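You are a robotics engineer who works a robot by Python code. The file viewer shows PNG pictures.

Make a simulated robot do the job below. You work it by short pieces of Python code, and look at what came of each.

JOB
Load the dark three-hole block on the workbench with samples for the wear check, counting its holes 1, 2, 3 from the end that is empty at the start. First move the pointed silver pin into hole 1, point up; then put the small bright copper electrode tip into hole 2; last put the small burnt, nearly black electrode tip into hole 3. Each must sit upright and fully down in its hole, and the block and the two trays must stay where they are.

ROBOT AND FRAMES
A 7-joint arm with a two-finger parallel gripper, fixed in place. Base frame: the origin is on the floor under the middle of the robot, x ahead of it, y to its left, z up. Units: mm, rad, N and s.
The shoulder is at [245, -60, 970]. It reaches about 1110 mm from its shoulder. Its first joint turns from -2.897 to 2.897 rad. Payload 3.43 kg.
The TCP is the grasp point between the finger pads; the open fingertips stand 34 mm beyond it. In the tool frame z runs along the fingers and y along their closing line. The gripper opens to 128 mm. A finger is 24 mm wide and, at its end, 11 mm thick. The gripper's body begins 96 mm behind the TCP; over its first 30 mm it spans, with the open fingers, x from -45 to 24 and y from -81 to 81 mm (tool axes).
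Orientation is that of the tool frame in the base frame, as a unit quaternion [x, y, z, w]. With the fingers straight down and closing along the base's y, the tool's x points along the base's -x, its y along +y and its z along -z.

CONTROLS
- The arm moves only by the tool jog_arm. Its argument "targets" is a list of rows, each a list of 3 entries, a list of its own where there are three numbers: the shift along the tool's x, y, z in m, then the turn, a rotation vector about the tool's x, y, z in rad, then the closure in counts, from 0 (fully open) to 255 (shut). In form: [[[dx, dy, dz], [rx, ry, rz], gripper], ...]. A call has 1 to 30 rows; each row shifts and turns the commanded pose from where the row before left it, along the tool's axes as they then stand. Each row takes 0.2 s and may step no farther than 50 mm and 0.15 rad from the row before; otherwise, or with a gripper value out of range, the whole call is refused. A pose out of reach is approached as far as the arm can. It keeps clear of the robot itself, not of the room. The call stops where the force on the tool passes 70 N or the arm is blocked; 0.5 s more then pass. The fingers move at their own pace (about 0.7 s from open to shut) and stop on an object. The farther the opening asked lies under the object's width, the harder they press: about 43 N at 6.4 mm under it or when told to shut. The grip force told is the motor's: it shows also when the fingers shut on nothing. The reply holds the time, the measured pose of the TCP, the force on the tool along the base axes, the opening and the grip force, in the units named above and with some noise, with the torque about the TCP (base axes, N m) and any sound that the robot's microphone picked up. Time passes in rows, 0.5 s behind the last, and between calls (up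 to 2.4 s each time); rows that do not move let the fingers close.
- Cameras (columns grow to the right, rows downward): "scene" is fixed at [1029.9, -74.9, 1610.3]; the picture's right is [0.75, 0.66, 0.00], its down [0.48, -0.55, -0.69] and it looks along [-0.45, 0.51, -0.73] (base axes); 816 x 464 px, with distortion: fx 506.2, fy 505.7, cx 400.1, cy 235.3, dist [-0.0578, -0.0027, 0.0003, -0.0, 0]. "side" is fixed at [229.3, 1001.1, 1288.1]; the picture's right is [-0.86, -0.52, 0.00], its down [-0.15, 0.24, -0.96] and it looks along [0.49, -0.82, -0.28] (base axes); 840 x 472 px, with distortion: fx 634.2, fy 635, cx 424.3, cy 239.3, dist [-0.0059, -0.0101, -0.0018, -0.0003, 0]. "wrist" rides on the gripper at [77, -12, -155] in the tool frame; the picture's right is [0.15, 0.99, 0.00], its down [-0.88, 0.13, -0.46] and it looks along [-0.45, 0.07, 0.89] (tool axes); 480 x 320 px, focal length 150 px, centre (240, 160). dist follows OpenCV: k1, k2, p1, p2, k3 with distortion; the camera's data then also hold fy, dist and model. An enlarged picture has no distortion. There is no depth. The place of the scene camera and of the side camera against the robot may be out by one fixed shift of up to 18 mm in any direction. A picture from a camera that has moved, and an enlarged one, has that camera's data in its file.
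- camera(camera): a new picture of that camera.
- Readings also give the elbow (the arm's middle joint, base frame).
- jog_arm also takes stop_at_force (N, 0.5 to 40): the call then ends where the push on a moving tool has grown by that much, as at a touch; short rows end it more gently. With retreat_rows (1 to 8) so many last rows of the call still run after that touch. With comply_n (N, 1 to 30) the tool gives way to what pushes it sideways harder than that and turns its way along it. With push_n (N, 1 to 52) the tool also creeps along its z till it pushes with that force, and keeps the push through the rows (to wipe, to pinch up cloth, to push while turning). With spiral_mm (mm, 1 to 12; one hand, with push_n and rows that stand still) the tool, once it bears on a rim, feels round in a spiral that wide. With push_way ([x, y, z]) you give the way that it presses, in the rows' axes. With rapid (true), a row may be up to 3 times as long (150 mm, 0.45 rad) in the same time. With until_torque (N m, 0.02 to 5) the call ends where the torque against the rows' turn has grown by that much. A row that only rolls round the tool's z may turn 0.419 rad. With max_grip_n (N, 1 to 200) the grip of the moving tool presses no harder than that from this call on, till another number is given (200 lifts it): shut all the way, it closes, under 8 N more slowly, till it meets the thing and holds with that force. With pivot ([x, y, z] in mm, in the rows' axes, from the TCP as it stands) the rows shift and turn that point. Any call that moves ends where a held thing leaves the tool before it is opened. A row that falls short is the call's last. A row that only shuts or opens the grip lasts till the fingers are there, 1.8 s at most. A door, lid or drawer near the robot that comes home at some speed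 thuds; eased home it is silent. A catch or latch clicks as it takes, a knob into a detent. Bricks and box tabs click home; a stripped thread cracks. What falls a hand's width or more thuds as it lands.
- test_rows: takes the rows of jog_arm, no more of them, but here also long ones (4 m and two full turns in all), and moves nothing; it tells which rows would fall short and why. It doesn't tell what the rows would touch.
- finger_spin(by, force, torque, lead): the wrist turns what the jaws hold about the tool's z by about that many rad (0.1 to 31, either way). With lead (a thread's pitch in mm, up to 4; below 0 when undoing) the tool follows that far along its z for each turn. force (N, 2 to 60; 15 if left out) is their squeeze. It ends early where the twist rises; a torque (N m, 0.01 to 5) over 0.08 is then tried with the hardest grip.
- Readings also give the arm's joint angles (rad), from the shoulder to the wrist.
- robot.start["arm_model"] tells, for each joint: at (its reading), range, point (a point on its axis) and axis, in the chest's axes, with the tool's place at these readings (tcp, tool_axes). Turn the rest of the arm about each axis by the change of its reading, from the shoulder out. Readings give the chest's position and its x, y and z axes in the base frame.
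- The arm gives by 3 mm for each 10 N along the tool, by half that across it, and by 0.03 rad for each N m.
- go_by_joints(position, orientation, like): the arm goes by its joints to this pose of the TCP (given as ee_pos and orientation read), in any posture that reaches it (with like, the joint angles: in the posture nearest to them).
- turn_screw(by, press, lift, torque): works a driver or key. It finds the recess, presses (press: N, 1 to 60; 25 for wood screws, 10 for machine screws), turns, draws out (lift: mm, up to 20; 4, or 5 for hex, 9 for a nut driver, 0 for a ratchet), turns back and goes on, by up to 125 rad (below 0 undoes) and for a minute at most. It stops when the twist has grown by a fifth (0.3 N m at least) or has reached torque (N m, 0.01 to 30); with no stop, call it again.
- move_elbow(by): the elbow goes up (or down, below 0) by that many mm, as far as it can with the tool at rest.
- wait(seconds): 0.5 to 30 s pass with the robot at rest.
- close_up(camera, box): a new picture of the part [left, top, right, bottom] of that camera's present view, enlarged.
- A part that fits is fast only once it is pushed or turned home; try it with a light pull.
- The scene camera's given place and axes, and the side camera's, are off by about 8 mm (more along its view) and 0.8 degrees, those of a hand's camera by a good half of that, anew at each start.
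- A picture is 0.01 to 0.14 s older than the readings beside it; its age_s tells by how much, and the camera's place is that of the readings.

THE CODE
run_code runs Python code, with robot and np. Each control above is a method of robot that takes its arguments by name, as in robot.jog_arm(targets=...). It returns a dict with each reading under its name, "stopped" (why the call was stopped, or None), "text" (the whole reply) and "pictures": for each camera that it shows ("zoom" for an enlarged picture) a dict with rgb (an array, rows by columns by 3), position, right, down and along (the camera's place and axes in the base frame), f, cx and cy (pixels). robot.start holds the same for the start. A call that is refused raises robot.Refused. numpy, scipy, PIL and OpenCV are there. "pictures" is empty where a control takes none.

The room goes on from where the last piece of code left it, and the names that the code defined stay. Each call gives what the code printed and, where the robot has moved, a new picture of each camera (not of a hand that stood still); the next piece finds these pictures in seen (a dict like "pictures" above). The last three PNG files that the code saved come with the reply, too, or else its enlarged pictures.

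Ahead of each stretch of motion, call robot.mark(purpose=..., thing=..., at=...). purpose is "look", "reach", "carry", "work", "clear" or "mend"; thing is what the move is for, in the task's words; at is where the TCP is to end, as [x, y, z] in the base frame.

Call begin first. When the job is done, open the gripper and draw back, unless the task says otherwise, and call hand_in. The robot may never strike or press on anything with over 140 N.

Request:
begin()

```text
The code runs in /workdir/runs/start0.
time: 0.0
ee_pos: [296.9, 496.5, 1149.0]
orientation: [0.0, 1.0, 0.001, -0.001]
ft_force: [0.9, 0.3, -0.4]
wrist_torque: [-0.05, 0.03, 0.0]
finger_gap: 128.1
gripper_force: 0.1
joint angles: [-1.511, 0.248, 0.038, 1.422, 0.204, 1.468, 1.347]
elbow: [251.8, 94.4, 1399.4]
chest position: [259.0, -0.3, 966.1]
chest axes: [[0.9999, 0.0003, -0.0136], [-0.0003, 1.0, 0.0], [0.0136, 0.0, 0.9999]]
at 0 s; pictures: scene, wrist, side
```

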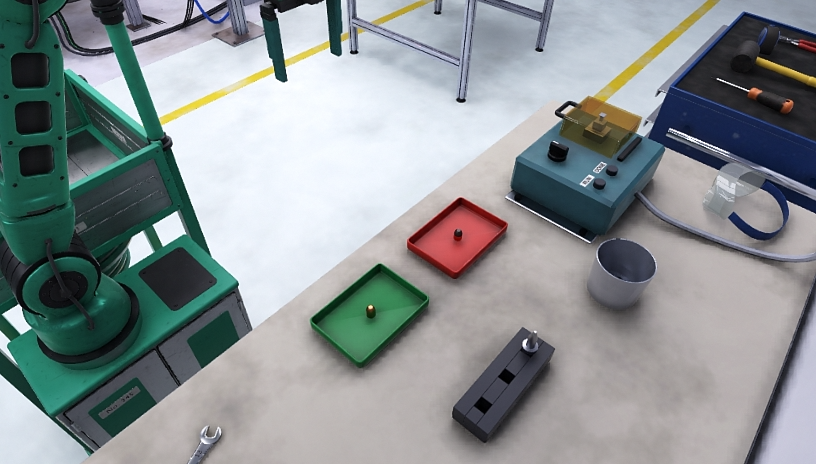

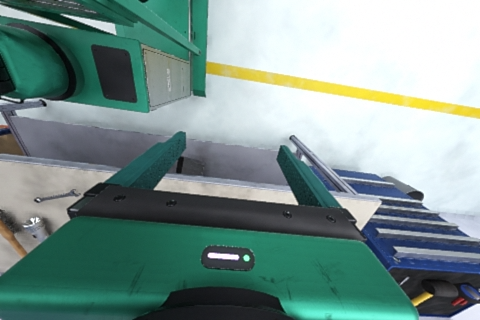

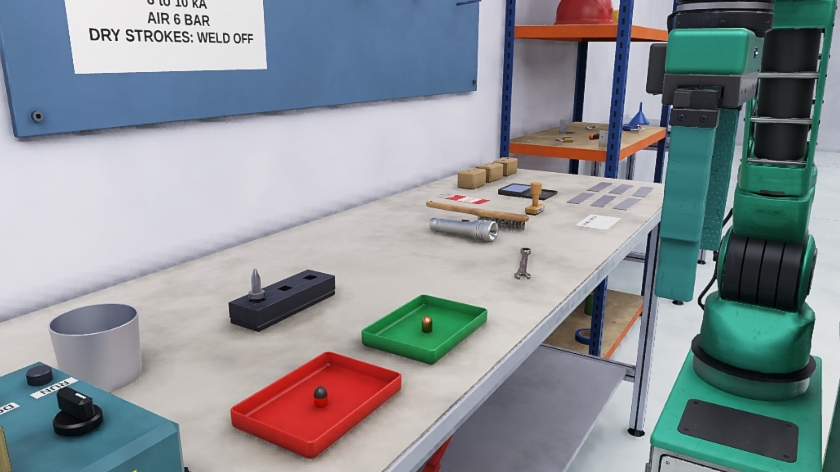

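```python
import pprint
s=robot.start
print(s.keys())
for k,v in s.items():
    if k!='pictures': print(k, v)
for k,v in s['pictures'].items():
    print(k,{a:b for a,b in v.items() if a!='rgb'})
from PIL import Image
r=robot.close_up(camera='scene',box=[440,315,576,451])
z1=r['pictures']['zoom']
print(r['text'],{a:b for a,b in z1.items() if a!='rgb'},z1['rgb'].shape)
r=robot.close_up(camera='side',box=[215,250,355,340])
z2=r['pictures']['zoom']
print(r['text'],{a:b for a,b in z2.items() if a!='rgb'},z2['rgb'].shape)
```

```text
dict_keys(['stopped', 'text', 'time', 'ee_pos', 'orientation', 'ft_force', 'wrist_torque', 'finger_gap', 'gripper_force', 'joint angles', 'elbow', 'chest position', 'chest axes', 'pictures', 'arm_model'])
stopped None
text time: 0.0
ee_pos: [296.9, 496.5, 1149.0]
orientation: [0.0, 1.0, 0.001, -0.001]
ft_force: [0.9, 0.3, -0.4]
wrist_torque: [-0.05, 0.03, 0.0]
finger_gap: 128.1
gripper_force: 0.1
joint angles: [-1.511, 0.248, 0.038, 1.422, 0.204, 1.468, 1.347]
elbow: [251.8, 94.4, 1399.4]
chest position: [259.0, -0.3, 966.1]
chest axes: [[0.9999, 0.0003, -0.0136], [-0.0003, 1.0, 0.0], [0.0136, 0.0, 0.9999]]
time 0.0
ee_pos [296.9, 496.5, 1149.0]
orientation [0.0, 1.0, 0.001, -0.001]
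ft_force [0.9, 0.3, -0.4]
wrist_torque [-0.05, 0.03, 0.0]
finger_gap 128.1
gripper_force 0.1
joint angles [-1.511, 0.248, 0.038, 1.422, 0.204, 1.468, 1.347]
elbow [251.8, 94.4, 1399.4]
chest position [259.0, -0.3, 966.1]
chest axes [[0.9999, 0.0003, -0.0136], [-0.0003, 1.0, 0.0], [0.0136, 0.0, 0.9999]]
arm_model {'at': [-1.51215, 0.24731, 0.0391, 1.42209, 0.20333, 1.46817, 1.34757], 'range': [[-2.86234, 2.86234], [-1.46608, 2.05949], [-2.56563, 2.56563], [0.03491, 2.56563], [-1.46608, 1.46608], [-2.00713, 2.00713], [-3.00197, 3.00197]], 'point': [[-11.2, -60.0, -146.5], [-13.3, -60.0, 3.5], [-13.1, -26.6, 136.0], [-11.9, 91.5, 435.3], [-5.2, 411.9, 445.4], [14.0, 495.6, 437.1], [15.7, 495.7, 367.2]], 'axis': [[0.0136, 0.0, -0.9999], [-0.9982, 0.0587, -0.0136], [0.0011, 0.2444, 0.9697], [-0.9998, 0.0208, -0.0041], [0.002, -0.0981, -0.9952], [-0.9749, 0.2213, -0.0238], [0.0248, 0.0018, -0.9997]], 'slides': [False, False, False, False, False, False, False], 'tcp': [20.2, 496.1, 186.2], 'tool_axes': [[-0.9997, -0.0001, -0.0248], [-0.0002, 1.0, 0.0018], [0.0248, 0.0018, -0.9997]]}
scene {'position': array([1029.9,  -74.9, 1610.3]), 'right': array([0.7487, 0.663 , 0.    ]), 'down': array([ 0.4829, -0.5453, -0.6852]), 'along': array([-0.4543,  0.513 , -0.7283]), 'f': 506.2, 'cx': 400.1, 'cy': 235.3, 'fy': 505.7, 'dist': array([-0.0578, -0.0027,  0.0003, -0.    ,  0.    ]), 'model': 'radial', 'age_s': 0.043}
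wrist {'position': array([ 219.8,  485.1, 1303.9]), 'right': array([-1.475e-01,  9.891e-01,  9.000e-04]), 'down': array([0.8811, 0.131 , 0.4545]), 'along': array([ 0.4494,  0.0679, -0.8908]), 'f': 149.7, 'cx': 240.0, 'cy': 160.0, 'age_s': 0.052}
side {'position': array([ 229.3, 1001.1, 1288.1]), 'right': array([-0.8567, -0.5157,  0.    ]), 'down': array([-0.1468,  0.2438, -0.9587]), 'along': array([ 0.4944, -0.8213, -0.2846]), 'f': 634.2, 'cx': 424.3, 'cy': 239.3, 'fy': 635.0, 'dist': array([-0.0059, -0.0101, -0.0018, -0.0003,  0.    ]), 'model': 'radial', 'age_s': 0.033}
3.28 times; it has an f, cx and cy of its own {'position': array([1029.9,  -74.9, 1610.3]), 'right': array([0.7487, 0.663 , 0.    ]), 'down': array([ 0.4829, -0.5453, -0.6852]), 'along': array([-0.4543,  0.513 , -0.7283]), 'f': 1659.4, 'cx': 48.7, 'cy': -262.0, 'age_s': 0.043} (459, 816, 3)
5.26 times; it has an f, cx and cy of its own {'position': array([ 229.3, 1001.1, 1288.1]), 'right': array([-0.8567, -0.5157,  0.    ]), 'down': array([-0.1468,  0.2438, -0.9587]), 'along': array([ 0.4944, -0.8213, -0.2846]), 'f': 3338.0, 'cx': 1153.6, 'cy': -56.5, 'age_s': 0.033} (475, 840, 3)
at 0 s; pictures: 002_zoom.png, 003_zoom.png
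```

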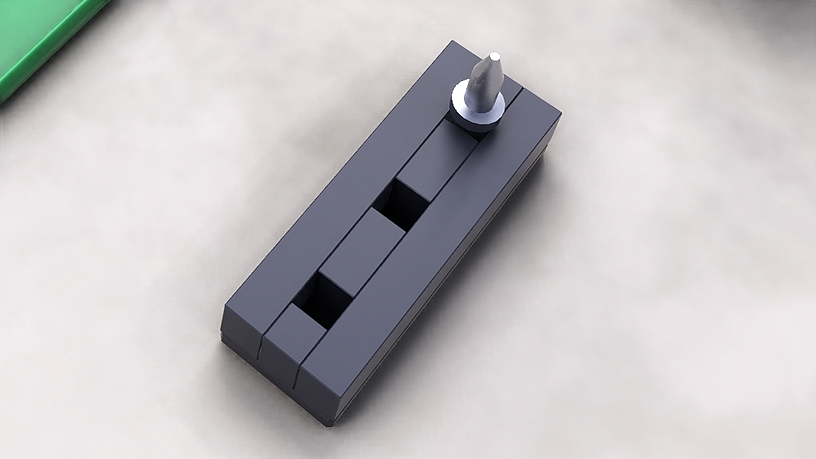

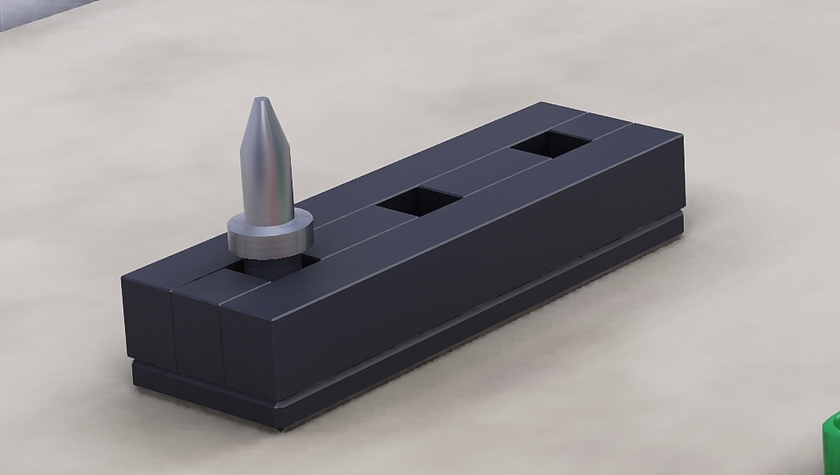

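```python
def zoom(cam,c,w=None):
    W={'scene':(816,464),'side':(840,472),'wrist':(480,320)}[cam]
    if w is None: w=W[0]/6
    h=w*W[1]/W[0]
    r=robot.close_up(camera=cam,box=[int(round(c[0]-w/2)),int(round(c[1]-h/2)),int(round(c[0]+w/2)),int(round(c[1]+h/2))])
    z=r['pictures']['zoom']
    print(r['text'],z['f'],z['cx'],z['cy'],z['rgb'].shape)
    return z
zs_g=zoom('scene',(370,313),136)
zs_r=zoom('scene',(458,236),136)
zd_g=zoom('side',(426,328),140)
zd_r=zoom('side',(320,400),140)
def save(n,*ims):
    h=max(i.shape[0] for i in ims)
    ims=[np.pad(i,((0,h-i.shape[0]),(0,0),(0,0))) for i in ims]
    Image.fromarray(np.hstack(ims).astype(np.uint8)).save(n)
save('a.png',zs_g['rgb'],zs_r['rgb']); save('b.png',zd_g['rgb'],zd_r['rgb'])
```

```text
5.84 times; it has an f, cx and cy of its own 2954.2 584.6 -226.3 (459, 816, 3)
5.86 times; it has an f, cx and cy of its own 2964.1 67.5 225.3 (459, 816, 3)
5.99 times; it has an f, cx and cy of its own 3800.3 409.6 -294.3 (475, 840, 3)
5.99 times; it has an f, cx and cy of its own 3795.8 1045.3 -725.9 (475, 840, 3)
at 0 s; pictures: a.png, b.png
```

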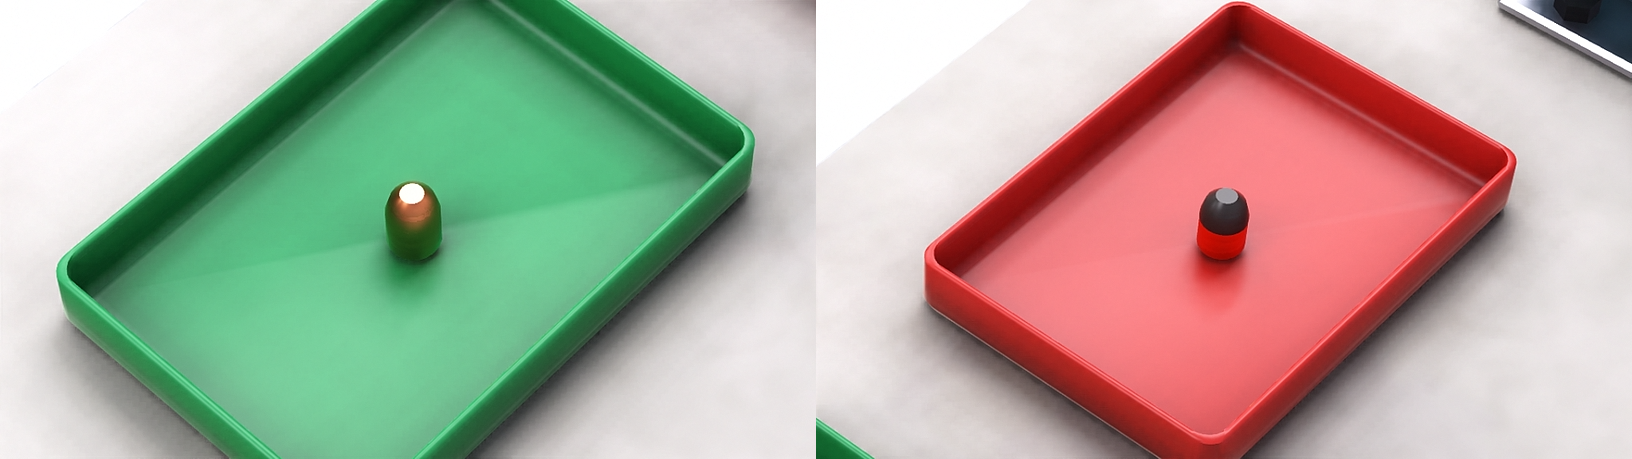

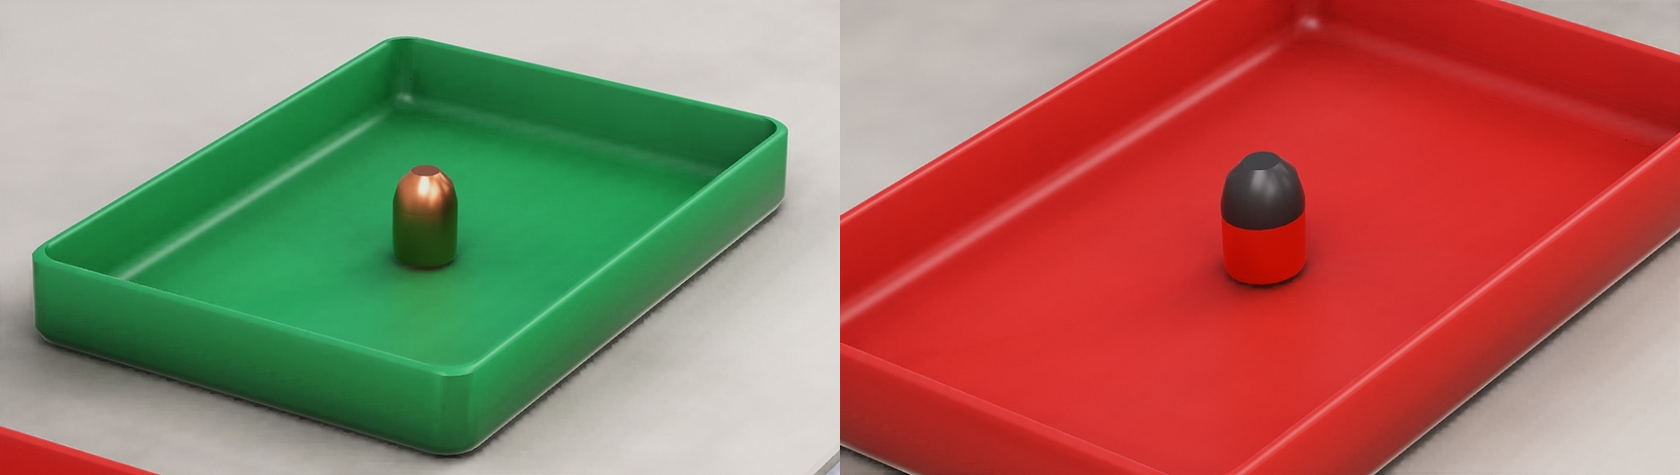

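```python
def ray(c,uv):
    d=c['right']*(uv[0]-c['cx'])/c['f']+c['down']*(uv[1]-c['cy'])/c.get('fy',c['f'])+c['along']
    return np.array(c['position'],float),d/np.linalg.norm(d)
def tri(*rs):
    A=np.zeros((3,3));b=np.zeros(3)
    for o,d in rs:
        P=np.eye(3)-np.outer(d,d);A+=P;b+=P@o
    x=np.linalg.solve(A,b)
    return x,[float(np.linalg.norm(np.cross(x-o,d))) for o,d in rs]
def proj(c,p):
    v=np.array(p,float)-c['position']
    return np.array([c['cx']+c['f']*(v@c['right'])/(v@c['along']),c['cy']+c.get('fy',c['f'])*(v@c['down'])/(v@c['along'])])
np.set_printoptions(precision=2,suppress=True)
pts={'pin':(z1,(495,57),z2,(262,98)),'+y-x':(z1,(452,40),z2,(272,321)),'+y+x':(z1,(562,113),z2,(121,277)),'-y+x':(z1,(340,398),z2,(541,101)),'-y-x':(z1,(225,304),z2,(684,134)),
'cu':(zs_g,(411.5,193.5),zd_g,(425.5,170.5)),'bk':(zs_r,(1226.5-816,196.5),zd_r,(1261-840,159.5))}
for k,(a,p,b,q) in pts.items():
    print(k,*tri(ray(a,p),ray(b,q)))
zs_f=zoom('scene',(305,45),160)
zd_f=zoom('side',(690,250),230)
zs_b1=zoom('scene',(520,358),136)
zs_b2=zoom('scene',(495,405),136)
save('a.png',zs_f['rgb'],zd_f['rgb']); save('b.png',zs_b1['rgb'],zs_b2['rgb'])
```

```text
pin [911.98 359.53 974.16] [0.7493928026112261, 0.7493928026114536]
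+y-x [882.15 389.6  922.74] [1.3734914877273154, 1.3734914877273448]
+y+x [942.38 389.17 922.98] [1.3174660887289256, 1.31746608872905]
-y+x [941.16 209.32 923.11] [1.4395101502010001, 1.439510150201184]
-y-x [880.79 209.86 922.99] [1.2468516389847766, 1.2468516389846083]
cu [668.86 260.47 913.74] [1.4987513859683408, 1.4987513859682264]
bk [671.18 500.07 913.76] [0.9325285114708801, 0.9325285114709163]
4.86 times; it has an f, cx and cy of its own 2462.3 879.9 1170.1 (459, 816, 3)
3.62 times; it has an f, cx and cy of its own 2298.9 -546.6 196.9 (475, 840, 3)
5.72 times; it has an f, cx and cy of its own 2896.3 -286.3 -480.6 (459, 816, 3)
5.67 times; it has an f, cx and cy of its own 2871.3 -138.3 -745.3 (459, 816, 3)
at 0 s; pictures: a.png, b.png
```

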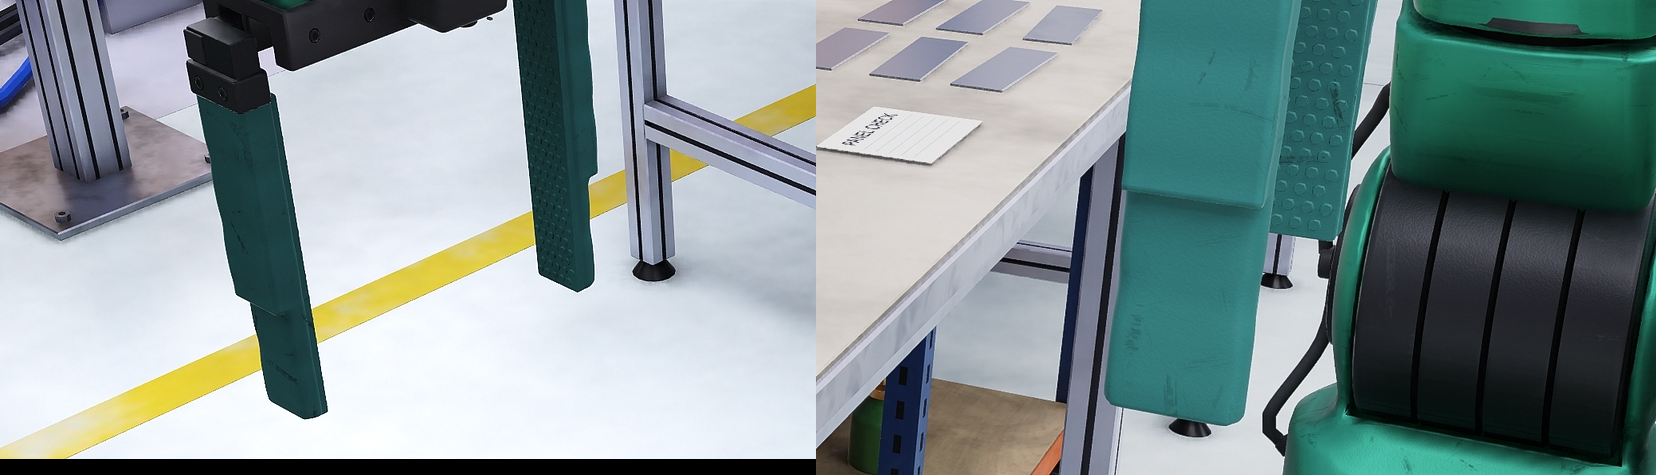

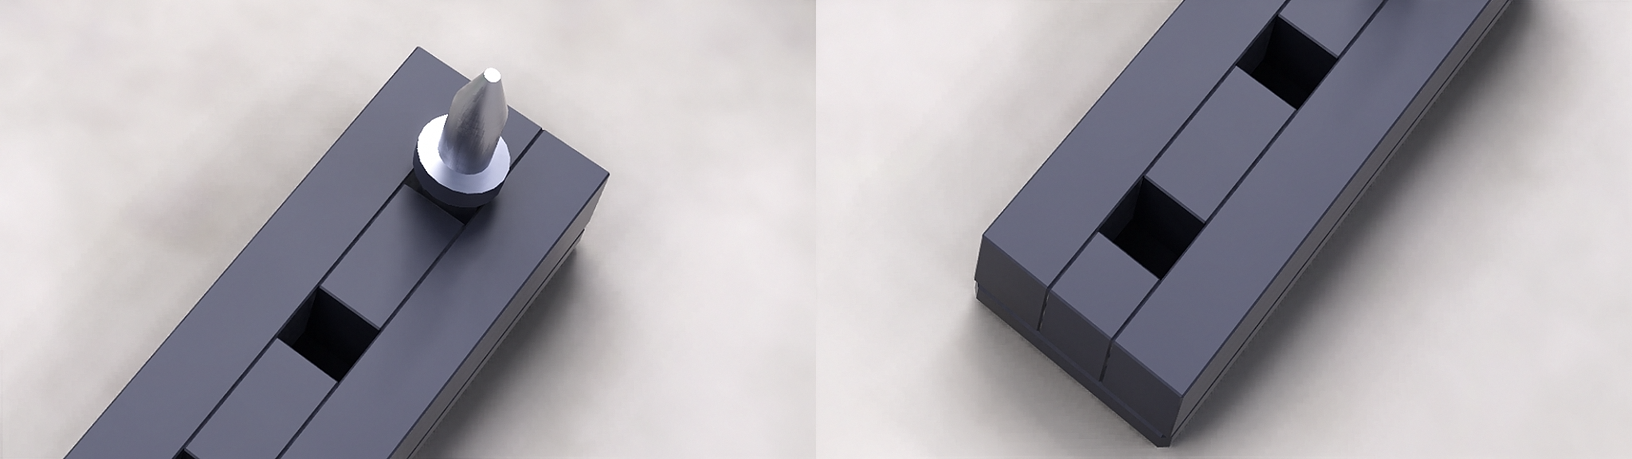

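```python
def onz(c,uv,z):
    o,d=ray(c,uv);return o+d*(z-o[2])/d[2]
for n,c,ps in [('h2',zs_b1,[(320,287),(381,329),(338,381),(277,337)]),('h1',zs_b2,[(1144-816,176),(1205-816,222),(1160-816,279),(1098-816,232)]),
   ('h1s',z2,[(511,147),(550,131),(592,141),(553,158)]),('h2s',z2,[(377,204),(420,187),(463,199),(420,217)])]:
    P=np.array([onz(c,p,923) for p in ps]);print(n,P,P.mean(0))
def height(c,uv,xy):
    o,d=ray(c,uv);t=((np.array(xy)-o[:2])@d[:2])/(d[:2]@d[:2]);return (o+t*d),t*(d@c['along'])/c['f']
pin=(912,359.5)
for uv in [(262,98),(265,150),(270,220),(271,243)]:
    print('pin',height(z2,uv,pin))
for uv in [(425.5,170.5),(425,207),(425,257)]:
    print('cu',height(zd_g,uv,(668.9,260.5)))
for uv in [(421,159.5),(423,212),(425,268)]:
    print('bk',height(zd_r,uv,(671.2,500.1)))
print('table',height(z2,(281,432),(882.15,389.6)))
print('rim',height(zd_g,(455,372),onz(zs_g,(560,-10),910)[:2]))
import cv2
from scipy.spatial.transform import Rotation as R
def up(z,box,k=4):
    im=z['rgb'][box[1]:box[3],box[0]:box[2]]
    return cv2.resize(im,None,fx=k,fy=k,interpolation=cv2.INTER_CUBIC)
def gam(im,g=0.5): return (255*(im/255.)**g).astype(np.uint8)
save('a.png',gam(up(z2,(190,80,350,320),4),0.6))
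def draw_fingers(z,pos,q,gap):
    im=np.ascontiguousarray(z['rgb'].copy());Rm=R.from_quat(q).as_matrix()
    for sgn in(1,-1):
        P=[np.array(pos)+Rm@np.array([x,sgn*(gap/2+y),34]) for x,y in[(-12,0),(12,0),(12,11),(-12,11)]]
        U=np.array([proj(z,p) for p in P])
        print(U)
        cv2.polylines(im,[(U*16).astype(np.int32)],True,(255,0,0),1,cv2.LINE_AA,4)
    return im
save('b.png',draw_fingers(zs_f,s['ee_pos'],s['orientation'],128),draw_fingers(zd_f,s['ee_pos'],s['orientation'],128))
```

```text
h2 [[901.8  308.27 923.  ]
 [920.2  308.66 923.  ]
 [919.84 289.12 923.  ]
 [901.37 288.99 923.  ]] [910.8  298.76 923.  ]
h1 [[901.04 248.18 923.  ]
 [919.46 248.32 923.  ]
 [919.49 228.81 923.  ]
 [900.99 228.5  923.  ]] [910.24 238.45 923.  ]
h1s [[921.48 248.48 923.  ]
 [920.84 230.5  923.  ]
 [903.02 230.83 923.  ]
 [903.29 249.35 923.  ]] [912.16 239.79 923.  ]
h2s [[922.34 308.02 923.  ]
 [921.29 290.35 923.  ]
 [902.84 291.32 923.  ]
 [903.55 309.42 923.  ]] [912.51 299.78 923.  ]
pin (array([912.49, 360.02, 974.39]), np.float64(0.28567019787856646))
pin (array([912.71, 360.26, 958.64]), np.float64(0.28698790464803947))
pin (array([912.83, 360.39, 937.17]), np.float64(0.28880438735188596))
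pin (array([913.  , 360.56, 930.08]), np.float64(0.28939051418701983))
cu (array([670.12, 261.23, 913.47]), np.float64(0.24530134053047872))
cu (array([670.22, 261.29, 903.75]), np.float64(0.24602943560748744))
cu (array([670.21, 261.28, 890.34]), np.float64(0.24703373690591177))
bk (array([671.87, 500.69, 913.89]), np.float64(0.19397554208599133))
bk (array([671.98, 500.79, 902.44]), np.float64(0.19482733376300565))
bk (array([672.11, 500.91, 890.12]), np.float64(0.195742771408219))
table (array([883.05, 390.56, 889.49]), np.float64(0.2810341987742202))
rim (array([621.14, 330.36, 901.16]), np.float64(0.22491165290631854))
[[592.09 307.24]
 [551.98 288.47]
 [571.2  278.91]
 [611.29 297.48]]
[[351.98 429.29]
 [311.85 407.86]
 [289.68 418.88]
 [329.79 440.57]]
[[265.26 435.66]
 [395.05 460.36]
 [384.51 480.15]
 [252.34 454.41]]
[[384.68 262.33]
 [491.96 278.47]
 [498.57 266.07]
 [392.86 250.45]]
at 0 s; pictures: a.png, b.png
```

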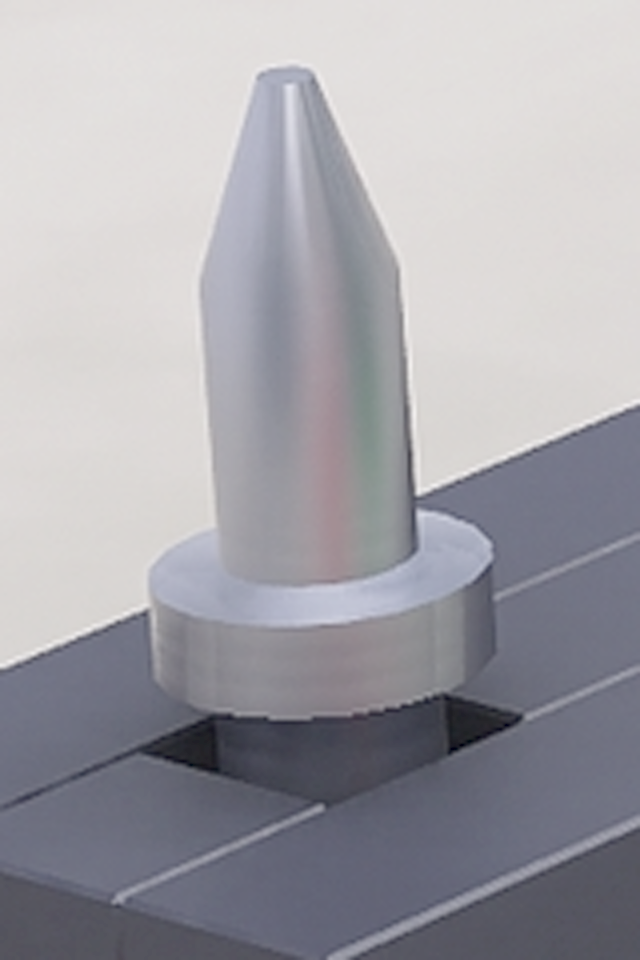

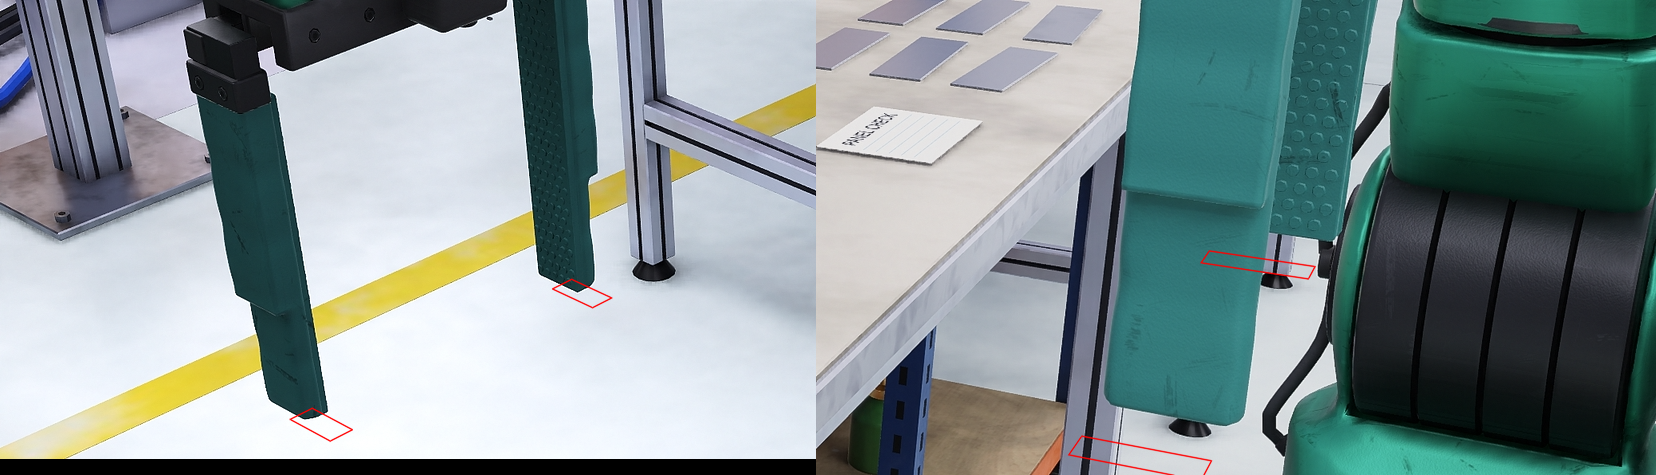

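```python
ims=[]
for i in range(6):
    r=robot.close_up(camera='scene',box=[465,365,533,418]); zz=r['pictures']['zoom']; ims.append(zz['rgb'].astype(float))
print(r['text'],zz['f'],zz['cx'],zz['cy'])
zh=dict(zz); zh['rgb']=np.mean(ims,0)
a=np.clip(zh['rgb']/60,0,1)**0.7*255
save('a.png',cv2.resize(a[:,150:650],None,fx=2.5,fy=2.5,interpolation=cv2.INTER_LINEAR))
```

```text
8.41 times; it has an f, cx and cy of its own 4258.7 -432.2 -1097.3
at 0 s; pictures: a.png
```

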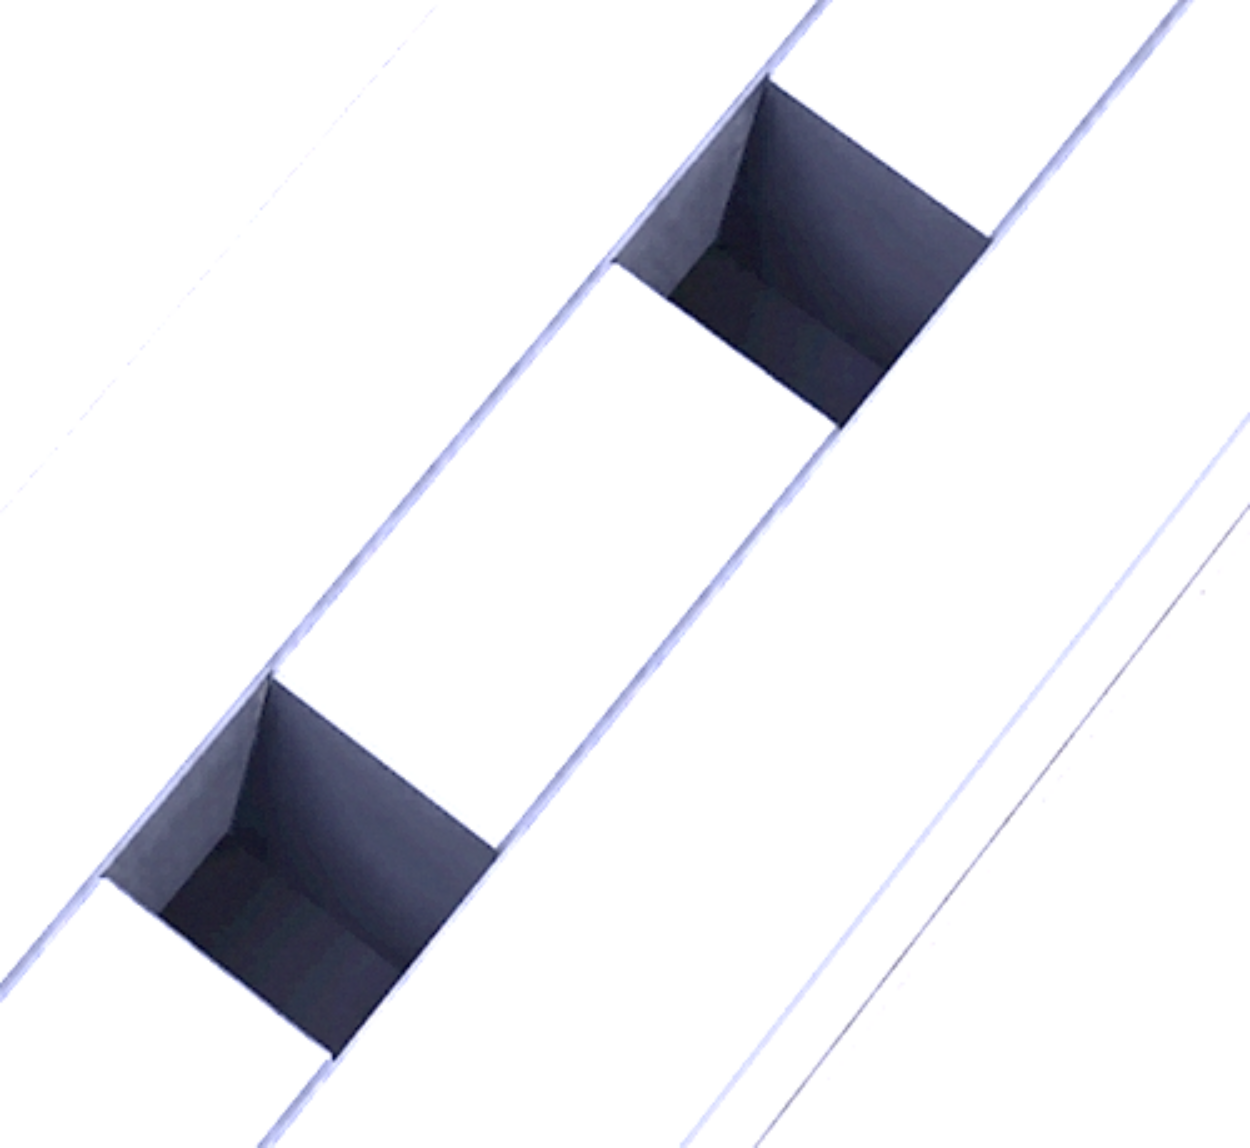

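```python
def cv(p): return (150+p[0]/2.5,p[1]/2.5)
for top,bot,oth in [((766,77),(718,243),[(991,240),(841,428),(613,261)]),((271,675),(231,832),[(498,852),(335,1058),(103,876)])]:
    T=onz(zh,cv(top),923);print(T,height(zh,cv(bot),T[:2]),[onz(zh,cv(o),923) for o in oth])
for uv in [(272,321),(274,400),(275,407),(281,432)]: print(height(z2,uv,(882.15,389.6)))
```

```text
[901.35 308.03 923.  ] (array([901.56, 308.09, 898.67]), np.float64(0.18152498973018535)) [array([920.16, 307.89, 923.  ]), array([920.09, 288.94, 923.  ]), array([901.2 , 288.97, 923.  ])]
[901.   247.94 923.  ] (array([901.06, 247.97, 898.8 ]), np.float64(0.17431376381472505)) [array([919.71, 247.74, 923.  ]), array([919.72, 228.72, 923.  ]), array([900.8 , 228.76, 923.  ])]
(array([883.05, 390.56, 923.17]), np.float64(0.2781632050296274))
(array([883.86, 391.43, 899.42]), np.float64(0.2800934664107249))
(array([883.78, 391.35, 897.27]), np.float64(0.2802858402660998))
(array([883.05, 390.56, 889.49]), np.float64(0.2810341987742202))
at 0 s; pictures: none, as the robot has not moved
```

```python
print('finger offset',tri(ray(zs_f,(327,412)),ray(zd_f,(1229-816,226))))
cmd={'p':np.array(s['ee_pos'],float),'R':R.from_quat(s['orientation']),'g':0}
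RG=R.from_matrix(np.array([[0,1,0],[1,0,0],[0,0,-1]],float).T)
print(RG.as_quat())
def cnt(gap): return int(round(255*(1-gap/128)))
def ease(n,ramp=0.3):
    t=(np.arange(n)+0.5)/n
    v=np.minimum(1,np.minimum(t,1-t)/ramp); v=np.sin(v*np.pi/2)
    return np.cumsum(v)/v.sum()
def rows_from(poses,start=None):
    st=start or cmd
    p,Rr=st['p'].copy(),st['R'];rows=[]
    for P,Q,g in poses:
        d=Rr.inv().apply(P-p)/1000; rv=(Rr.inv()*Q).as_rotvec()
        rows.append([[float(x) for x in d],[float(x) for x in rv],int(g)]);p,Rr=np.array(P,float),Q
    return rows
def line(P,Q=None,g=None,n=10,ramp=0.3):
    Q=Q if Q is not None else cmd['R']; g=cmd['g'] if g is None else g
    rv=(cmd['R'].inv()*Q).as_rotvec();P=np.array(P,float)
    return [(cmd['p']+(P-cmd['p'])*u,cmd['R']*R.from_rotvec(rv*u),round(cmd['g']+(g-cmd['g'])*u)) for u in ease(n,ramp)]
def run(poses,**kw):
    r=robot.jog_arm(targets=rows_from(poses),**kw)
    cmd['p'],cmd['R'],cmd['g']=np.array(poses[-1][0],float),poses[-1][1],poses[-1][2]
    print(r['text']);print('stopped',r['stopped'],'cmd',cmd['p'])
    return r
ps=line([912,359,1036],RG,cnt(44),n=19,ramp=0.3)
print(max(np.linalg.norm(r[0]) for r in rows_from(ps)),max(np.linalg.norm(r[1]) for r in rows_from(ps)))
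print(robot.test_rows(targets=rows_from(ps))['text'])
sc=s['pictures']['scene'];sd=s['pictures']['side']
print('cup',tri(ray(sc,(628,260)),ray(sd,(94,319))))
print('knob',tri(ray(sc,(559,146)),ray(sd,(75,396))))
```

```text
finger offset (array([ 304.22,  425.96, 1123.15]), [0.24553587035243857, 0.24553587035236887])
[0.71 0.71 0.   0.  ]
0.04302805770750415 0.10555235448310461
every row is in reach
cup (array([952.34, 589.32, 968.54]), [2.5768745269334548, 2.576874526933424])
knob (array([ 727.93,  742.47, 1006.03]), [3.0916700804201636, 3.0916700804203066])
at 0 s; pictures: scene, wrist, side
```

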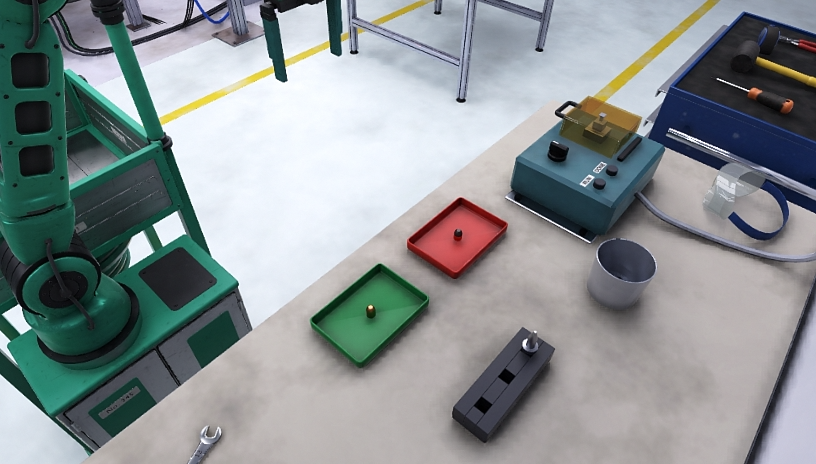

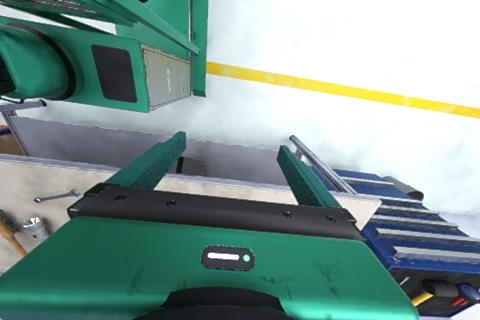

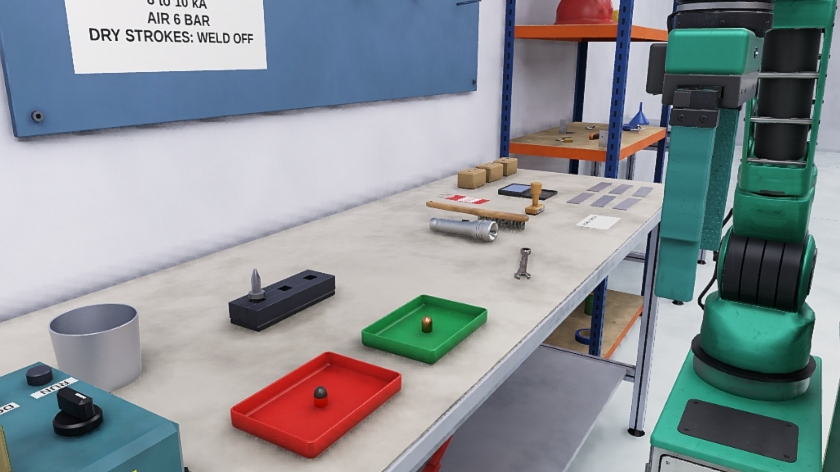

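```python
robot.mark(purpose='reach',thing='pointed silver pin',at=[916,365,968])
ps=line([916,365,1026],RG,cnt(44),n=19,ramp=0.3)
r1=run(ps)
```

```text
time: 5.0
ee_pos: [913.8, 363.4, 1026.1]
orientation: [0.706, 0.708, -0.002, -0.001]
ft_force: [0.4, -0.2, -0.3]
wrist_torque: [0.01, 0.0, -0.02]
finger_gap: 43.9
gripper_force: 0.1
joint angles: [-0.616, 0.894, -0.028, 0.616, 0.291, 1.628, 1.874]
elbow: [556.8, 160.1, 1224.1]
joints allow a turn about the tool's z of: [1.396, -2.094]
chest position: [258.8, -0.3, 966.0]
chest axes: [[0.9999, 0.0003, -0.0138], [-0.0003, 1.0, 0.0], [0.0138, 0.0, 0.9999]]
stopped None cmd [ 916.  365. 1026.]
at 5 s; pictures: scene, wrist, side
```

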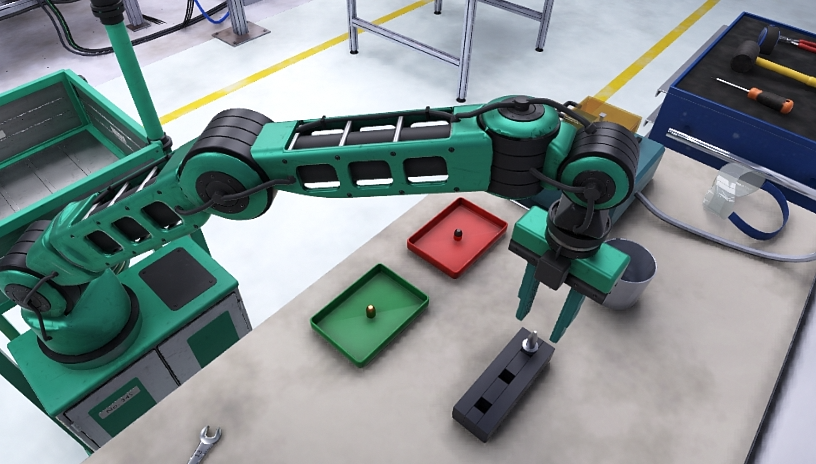

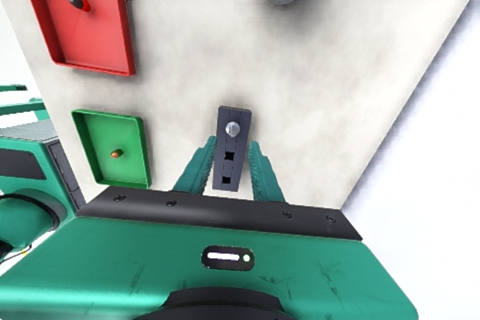

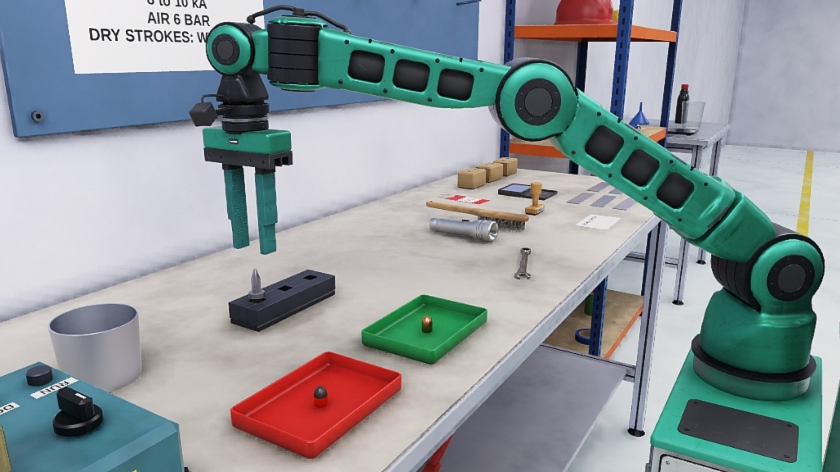

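```python
a1=zoom('scene',(536,325),136); b1=zoom('side',(255,265),140); w1=zoom('wrist',(234,148),130)
rr=robot.camera(camera='wrist');print(rr['text'],rr.keys()); print({a:b for a,b in rr['pictures']['wrist'].items() if a!='rgb'})
def crop(im,box,k): return cv2.resize(im[box[1]:box[3],box[0]:box[2]],None,fx=k,fy=k,interpolation=cv2.INTER_CUBIC)
draw_fingers(a1,r1['ee_pos'],r1['orientation'],43.9);draw_fingers(b1,r1['ee_pos'],r1['orientation'],43.9)
save('a.png',gam(crop(a1['rgb'],(260,100,600,420),4),0.7))
save('b.png',gam(crop(b1['rgb'],(260,40,600,360),4),0.7))
save('c.png',crop(w1['rgb'],(0,0,2000,2000),2))
```

```text
5.75 times; it has an f, cx and cy of its own 2912.2 -382.3 -292.4 (459, 816, 3)
5.99 times; it has an f, cx and cy of its own 3798.0 1434.7 82.7 (475, 840, 3)
3.69 times; it has an f, cx and cy of its own 552.9 262.2 204.3 (320, 480, 3)
taken dict_keys(['stopped', 'text', 'taken', 'pictures'])
{'position': array([ 902.9,  441.8, 1183.1]), 'right': array([ 0.99,  0.15, -0.  ]), 'down': array([ 0.14, -0.88,  0.46]), 'along': array([ 0.06, -0.45, -0.89]), 'f': 149.7, 'cx': 240.0, 'cy': 160.0, 'age_s': 0.045}
[[485.34 303.51]
 [534.31 240.67]
 [574.04 265.9 ]
 [525.43 329.63]]
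[[330.76 202.8 ]
 [381.   143.3 ]
 [343.85 119.71]
 [293.32 178.41]]
[[374.01 168.17]
 [302.53 193.58]
 [271.35 186.72]
 [343.06 161.6 ]]
[[501.06 195.18]
 [430.61 221.76]
 [463.65 229.03]
 [533.81 202.14]]
at 5 s; pictures: a.png, b.png, c.png
```

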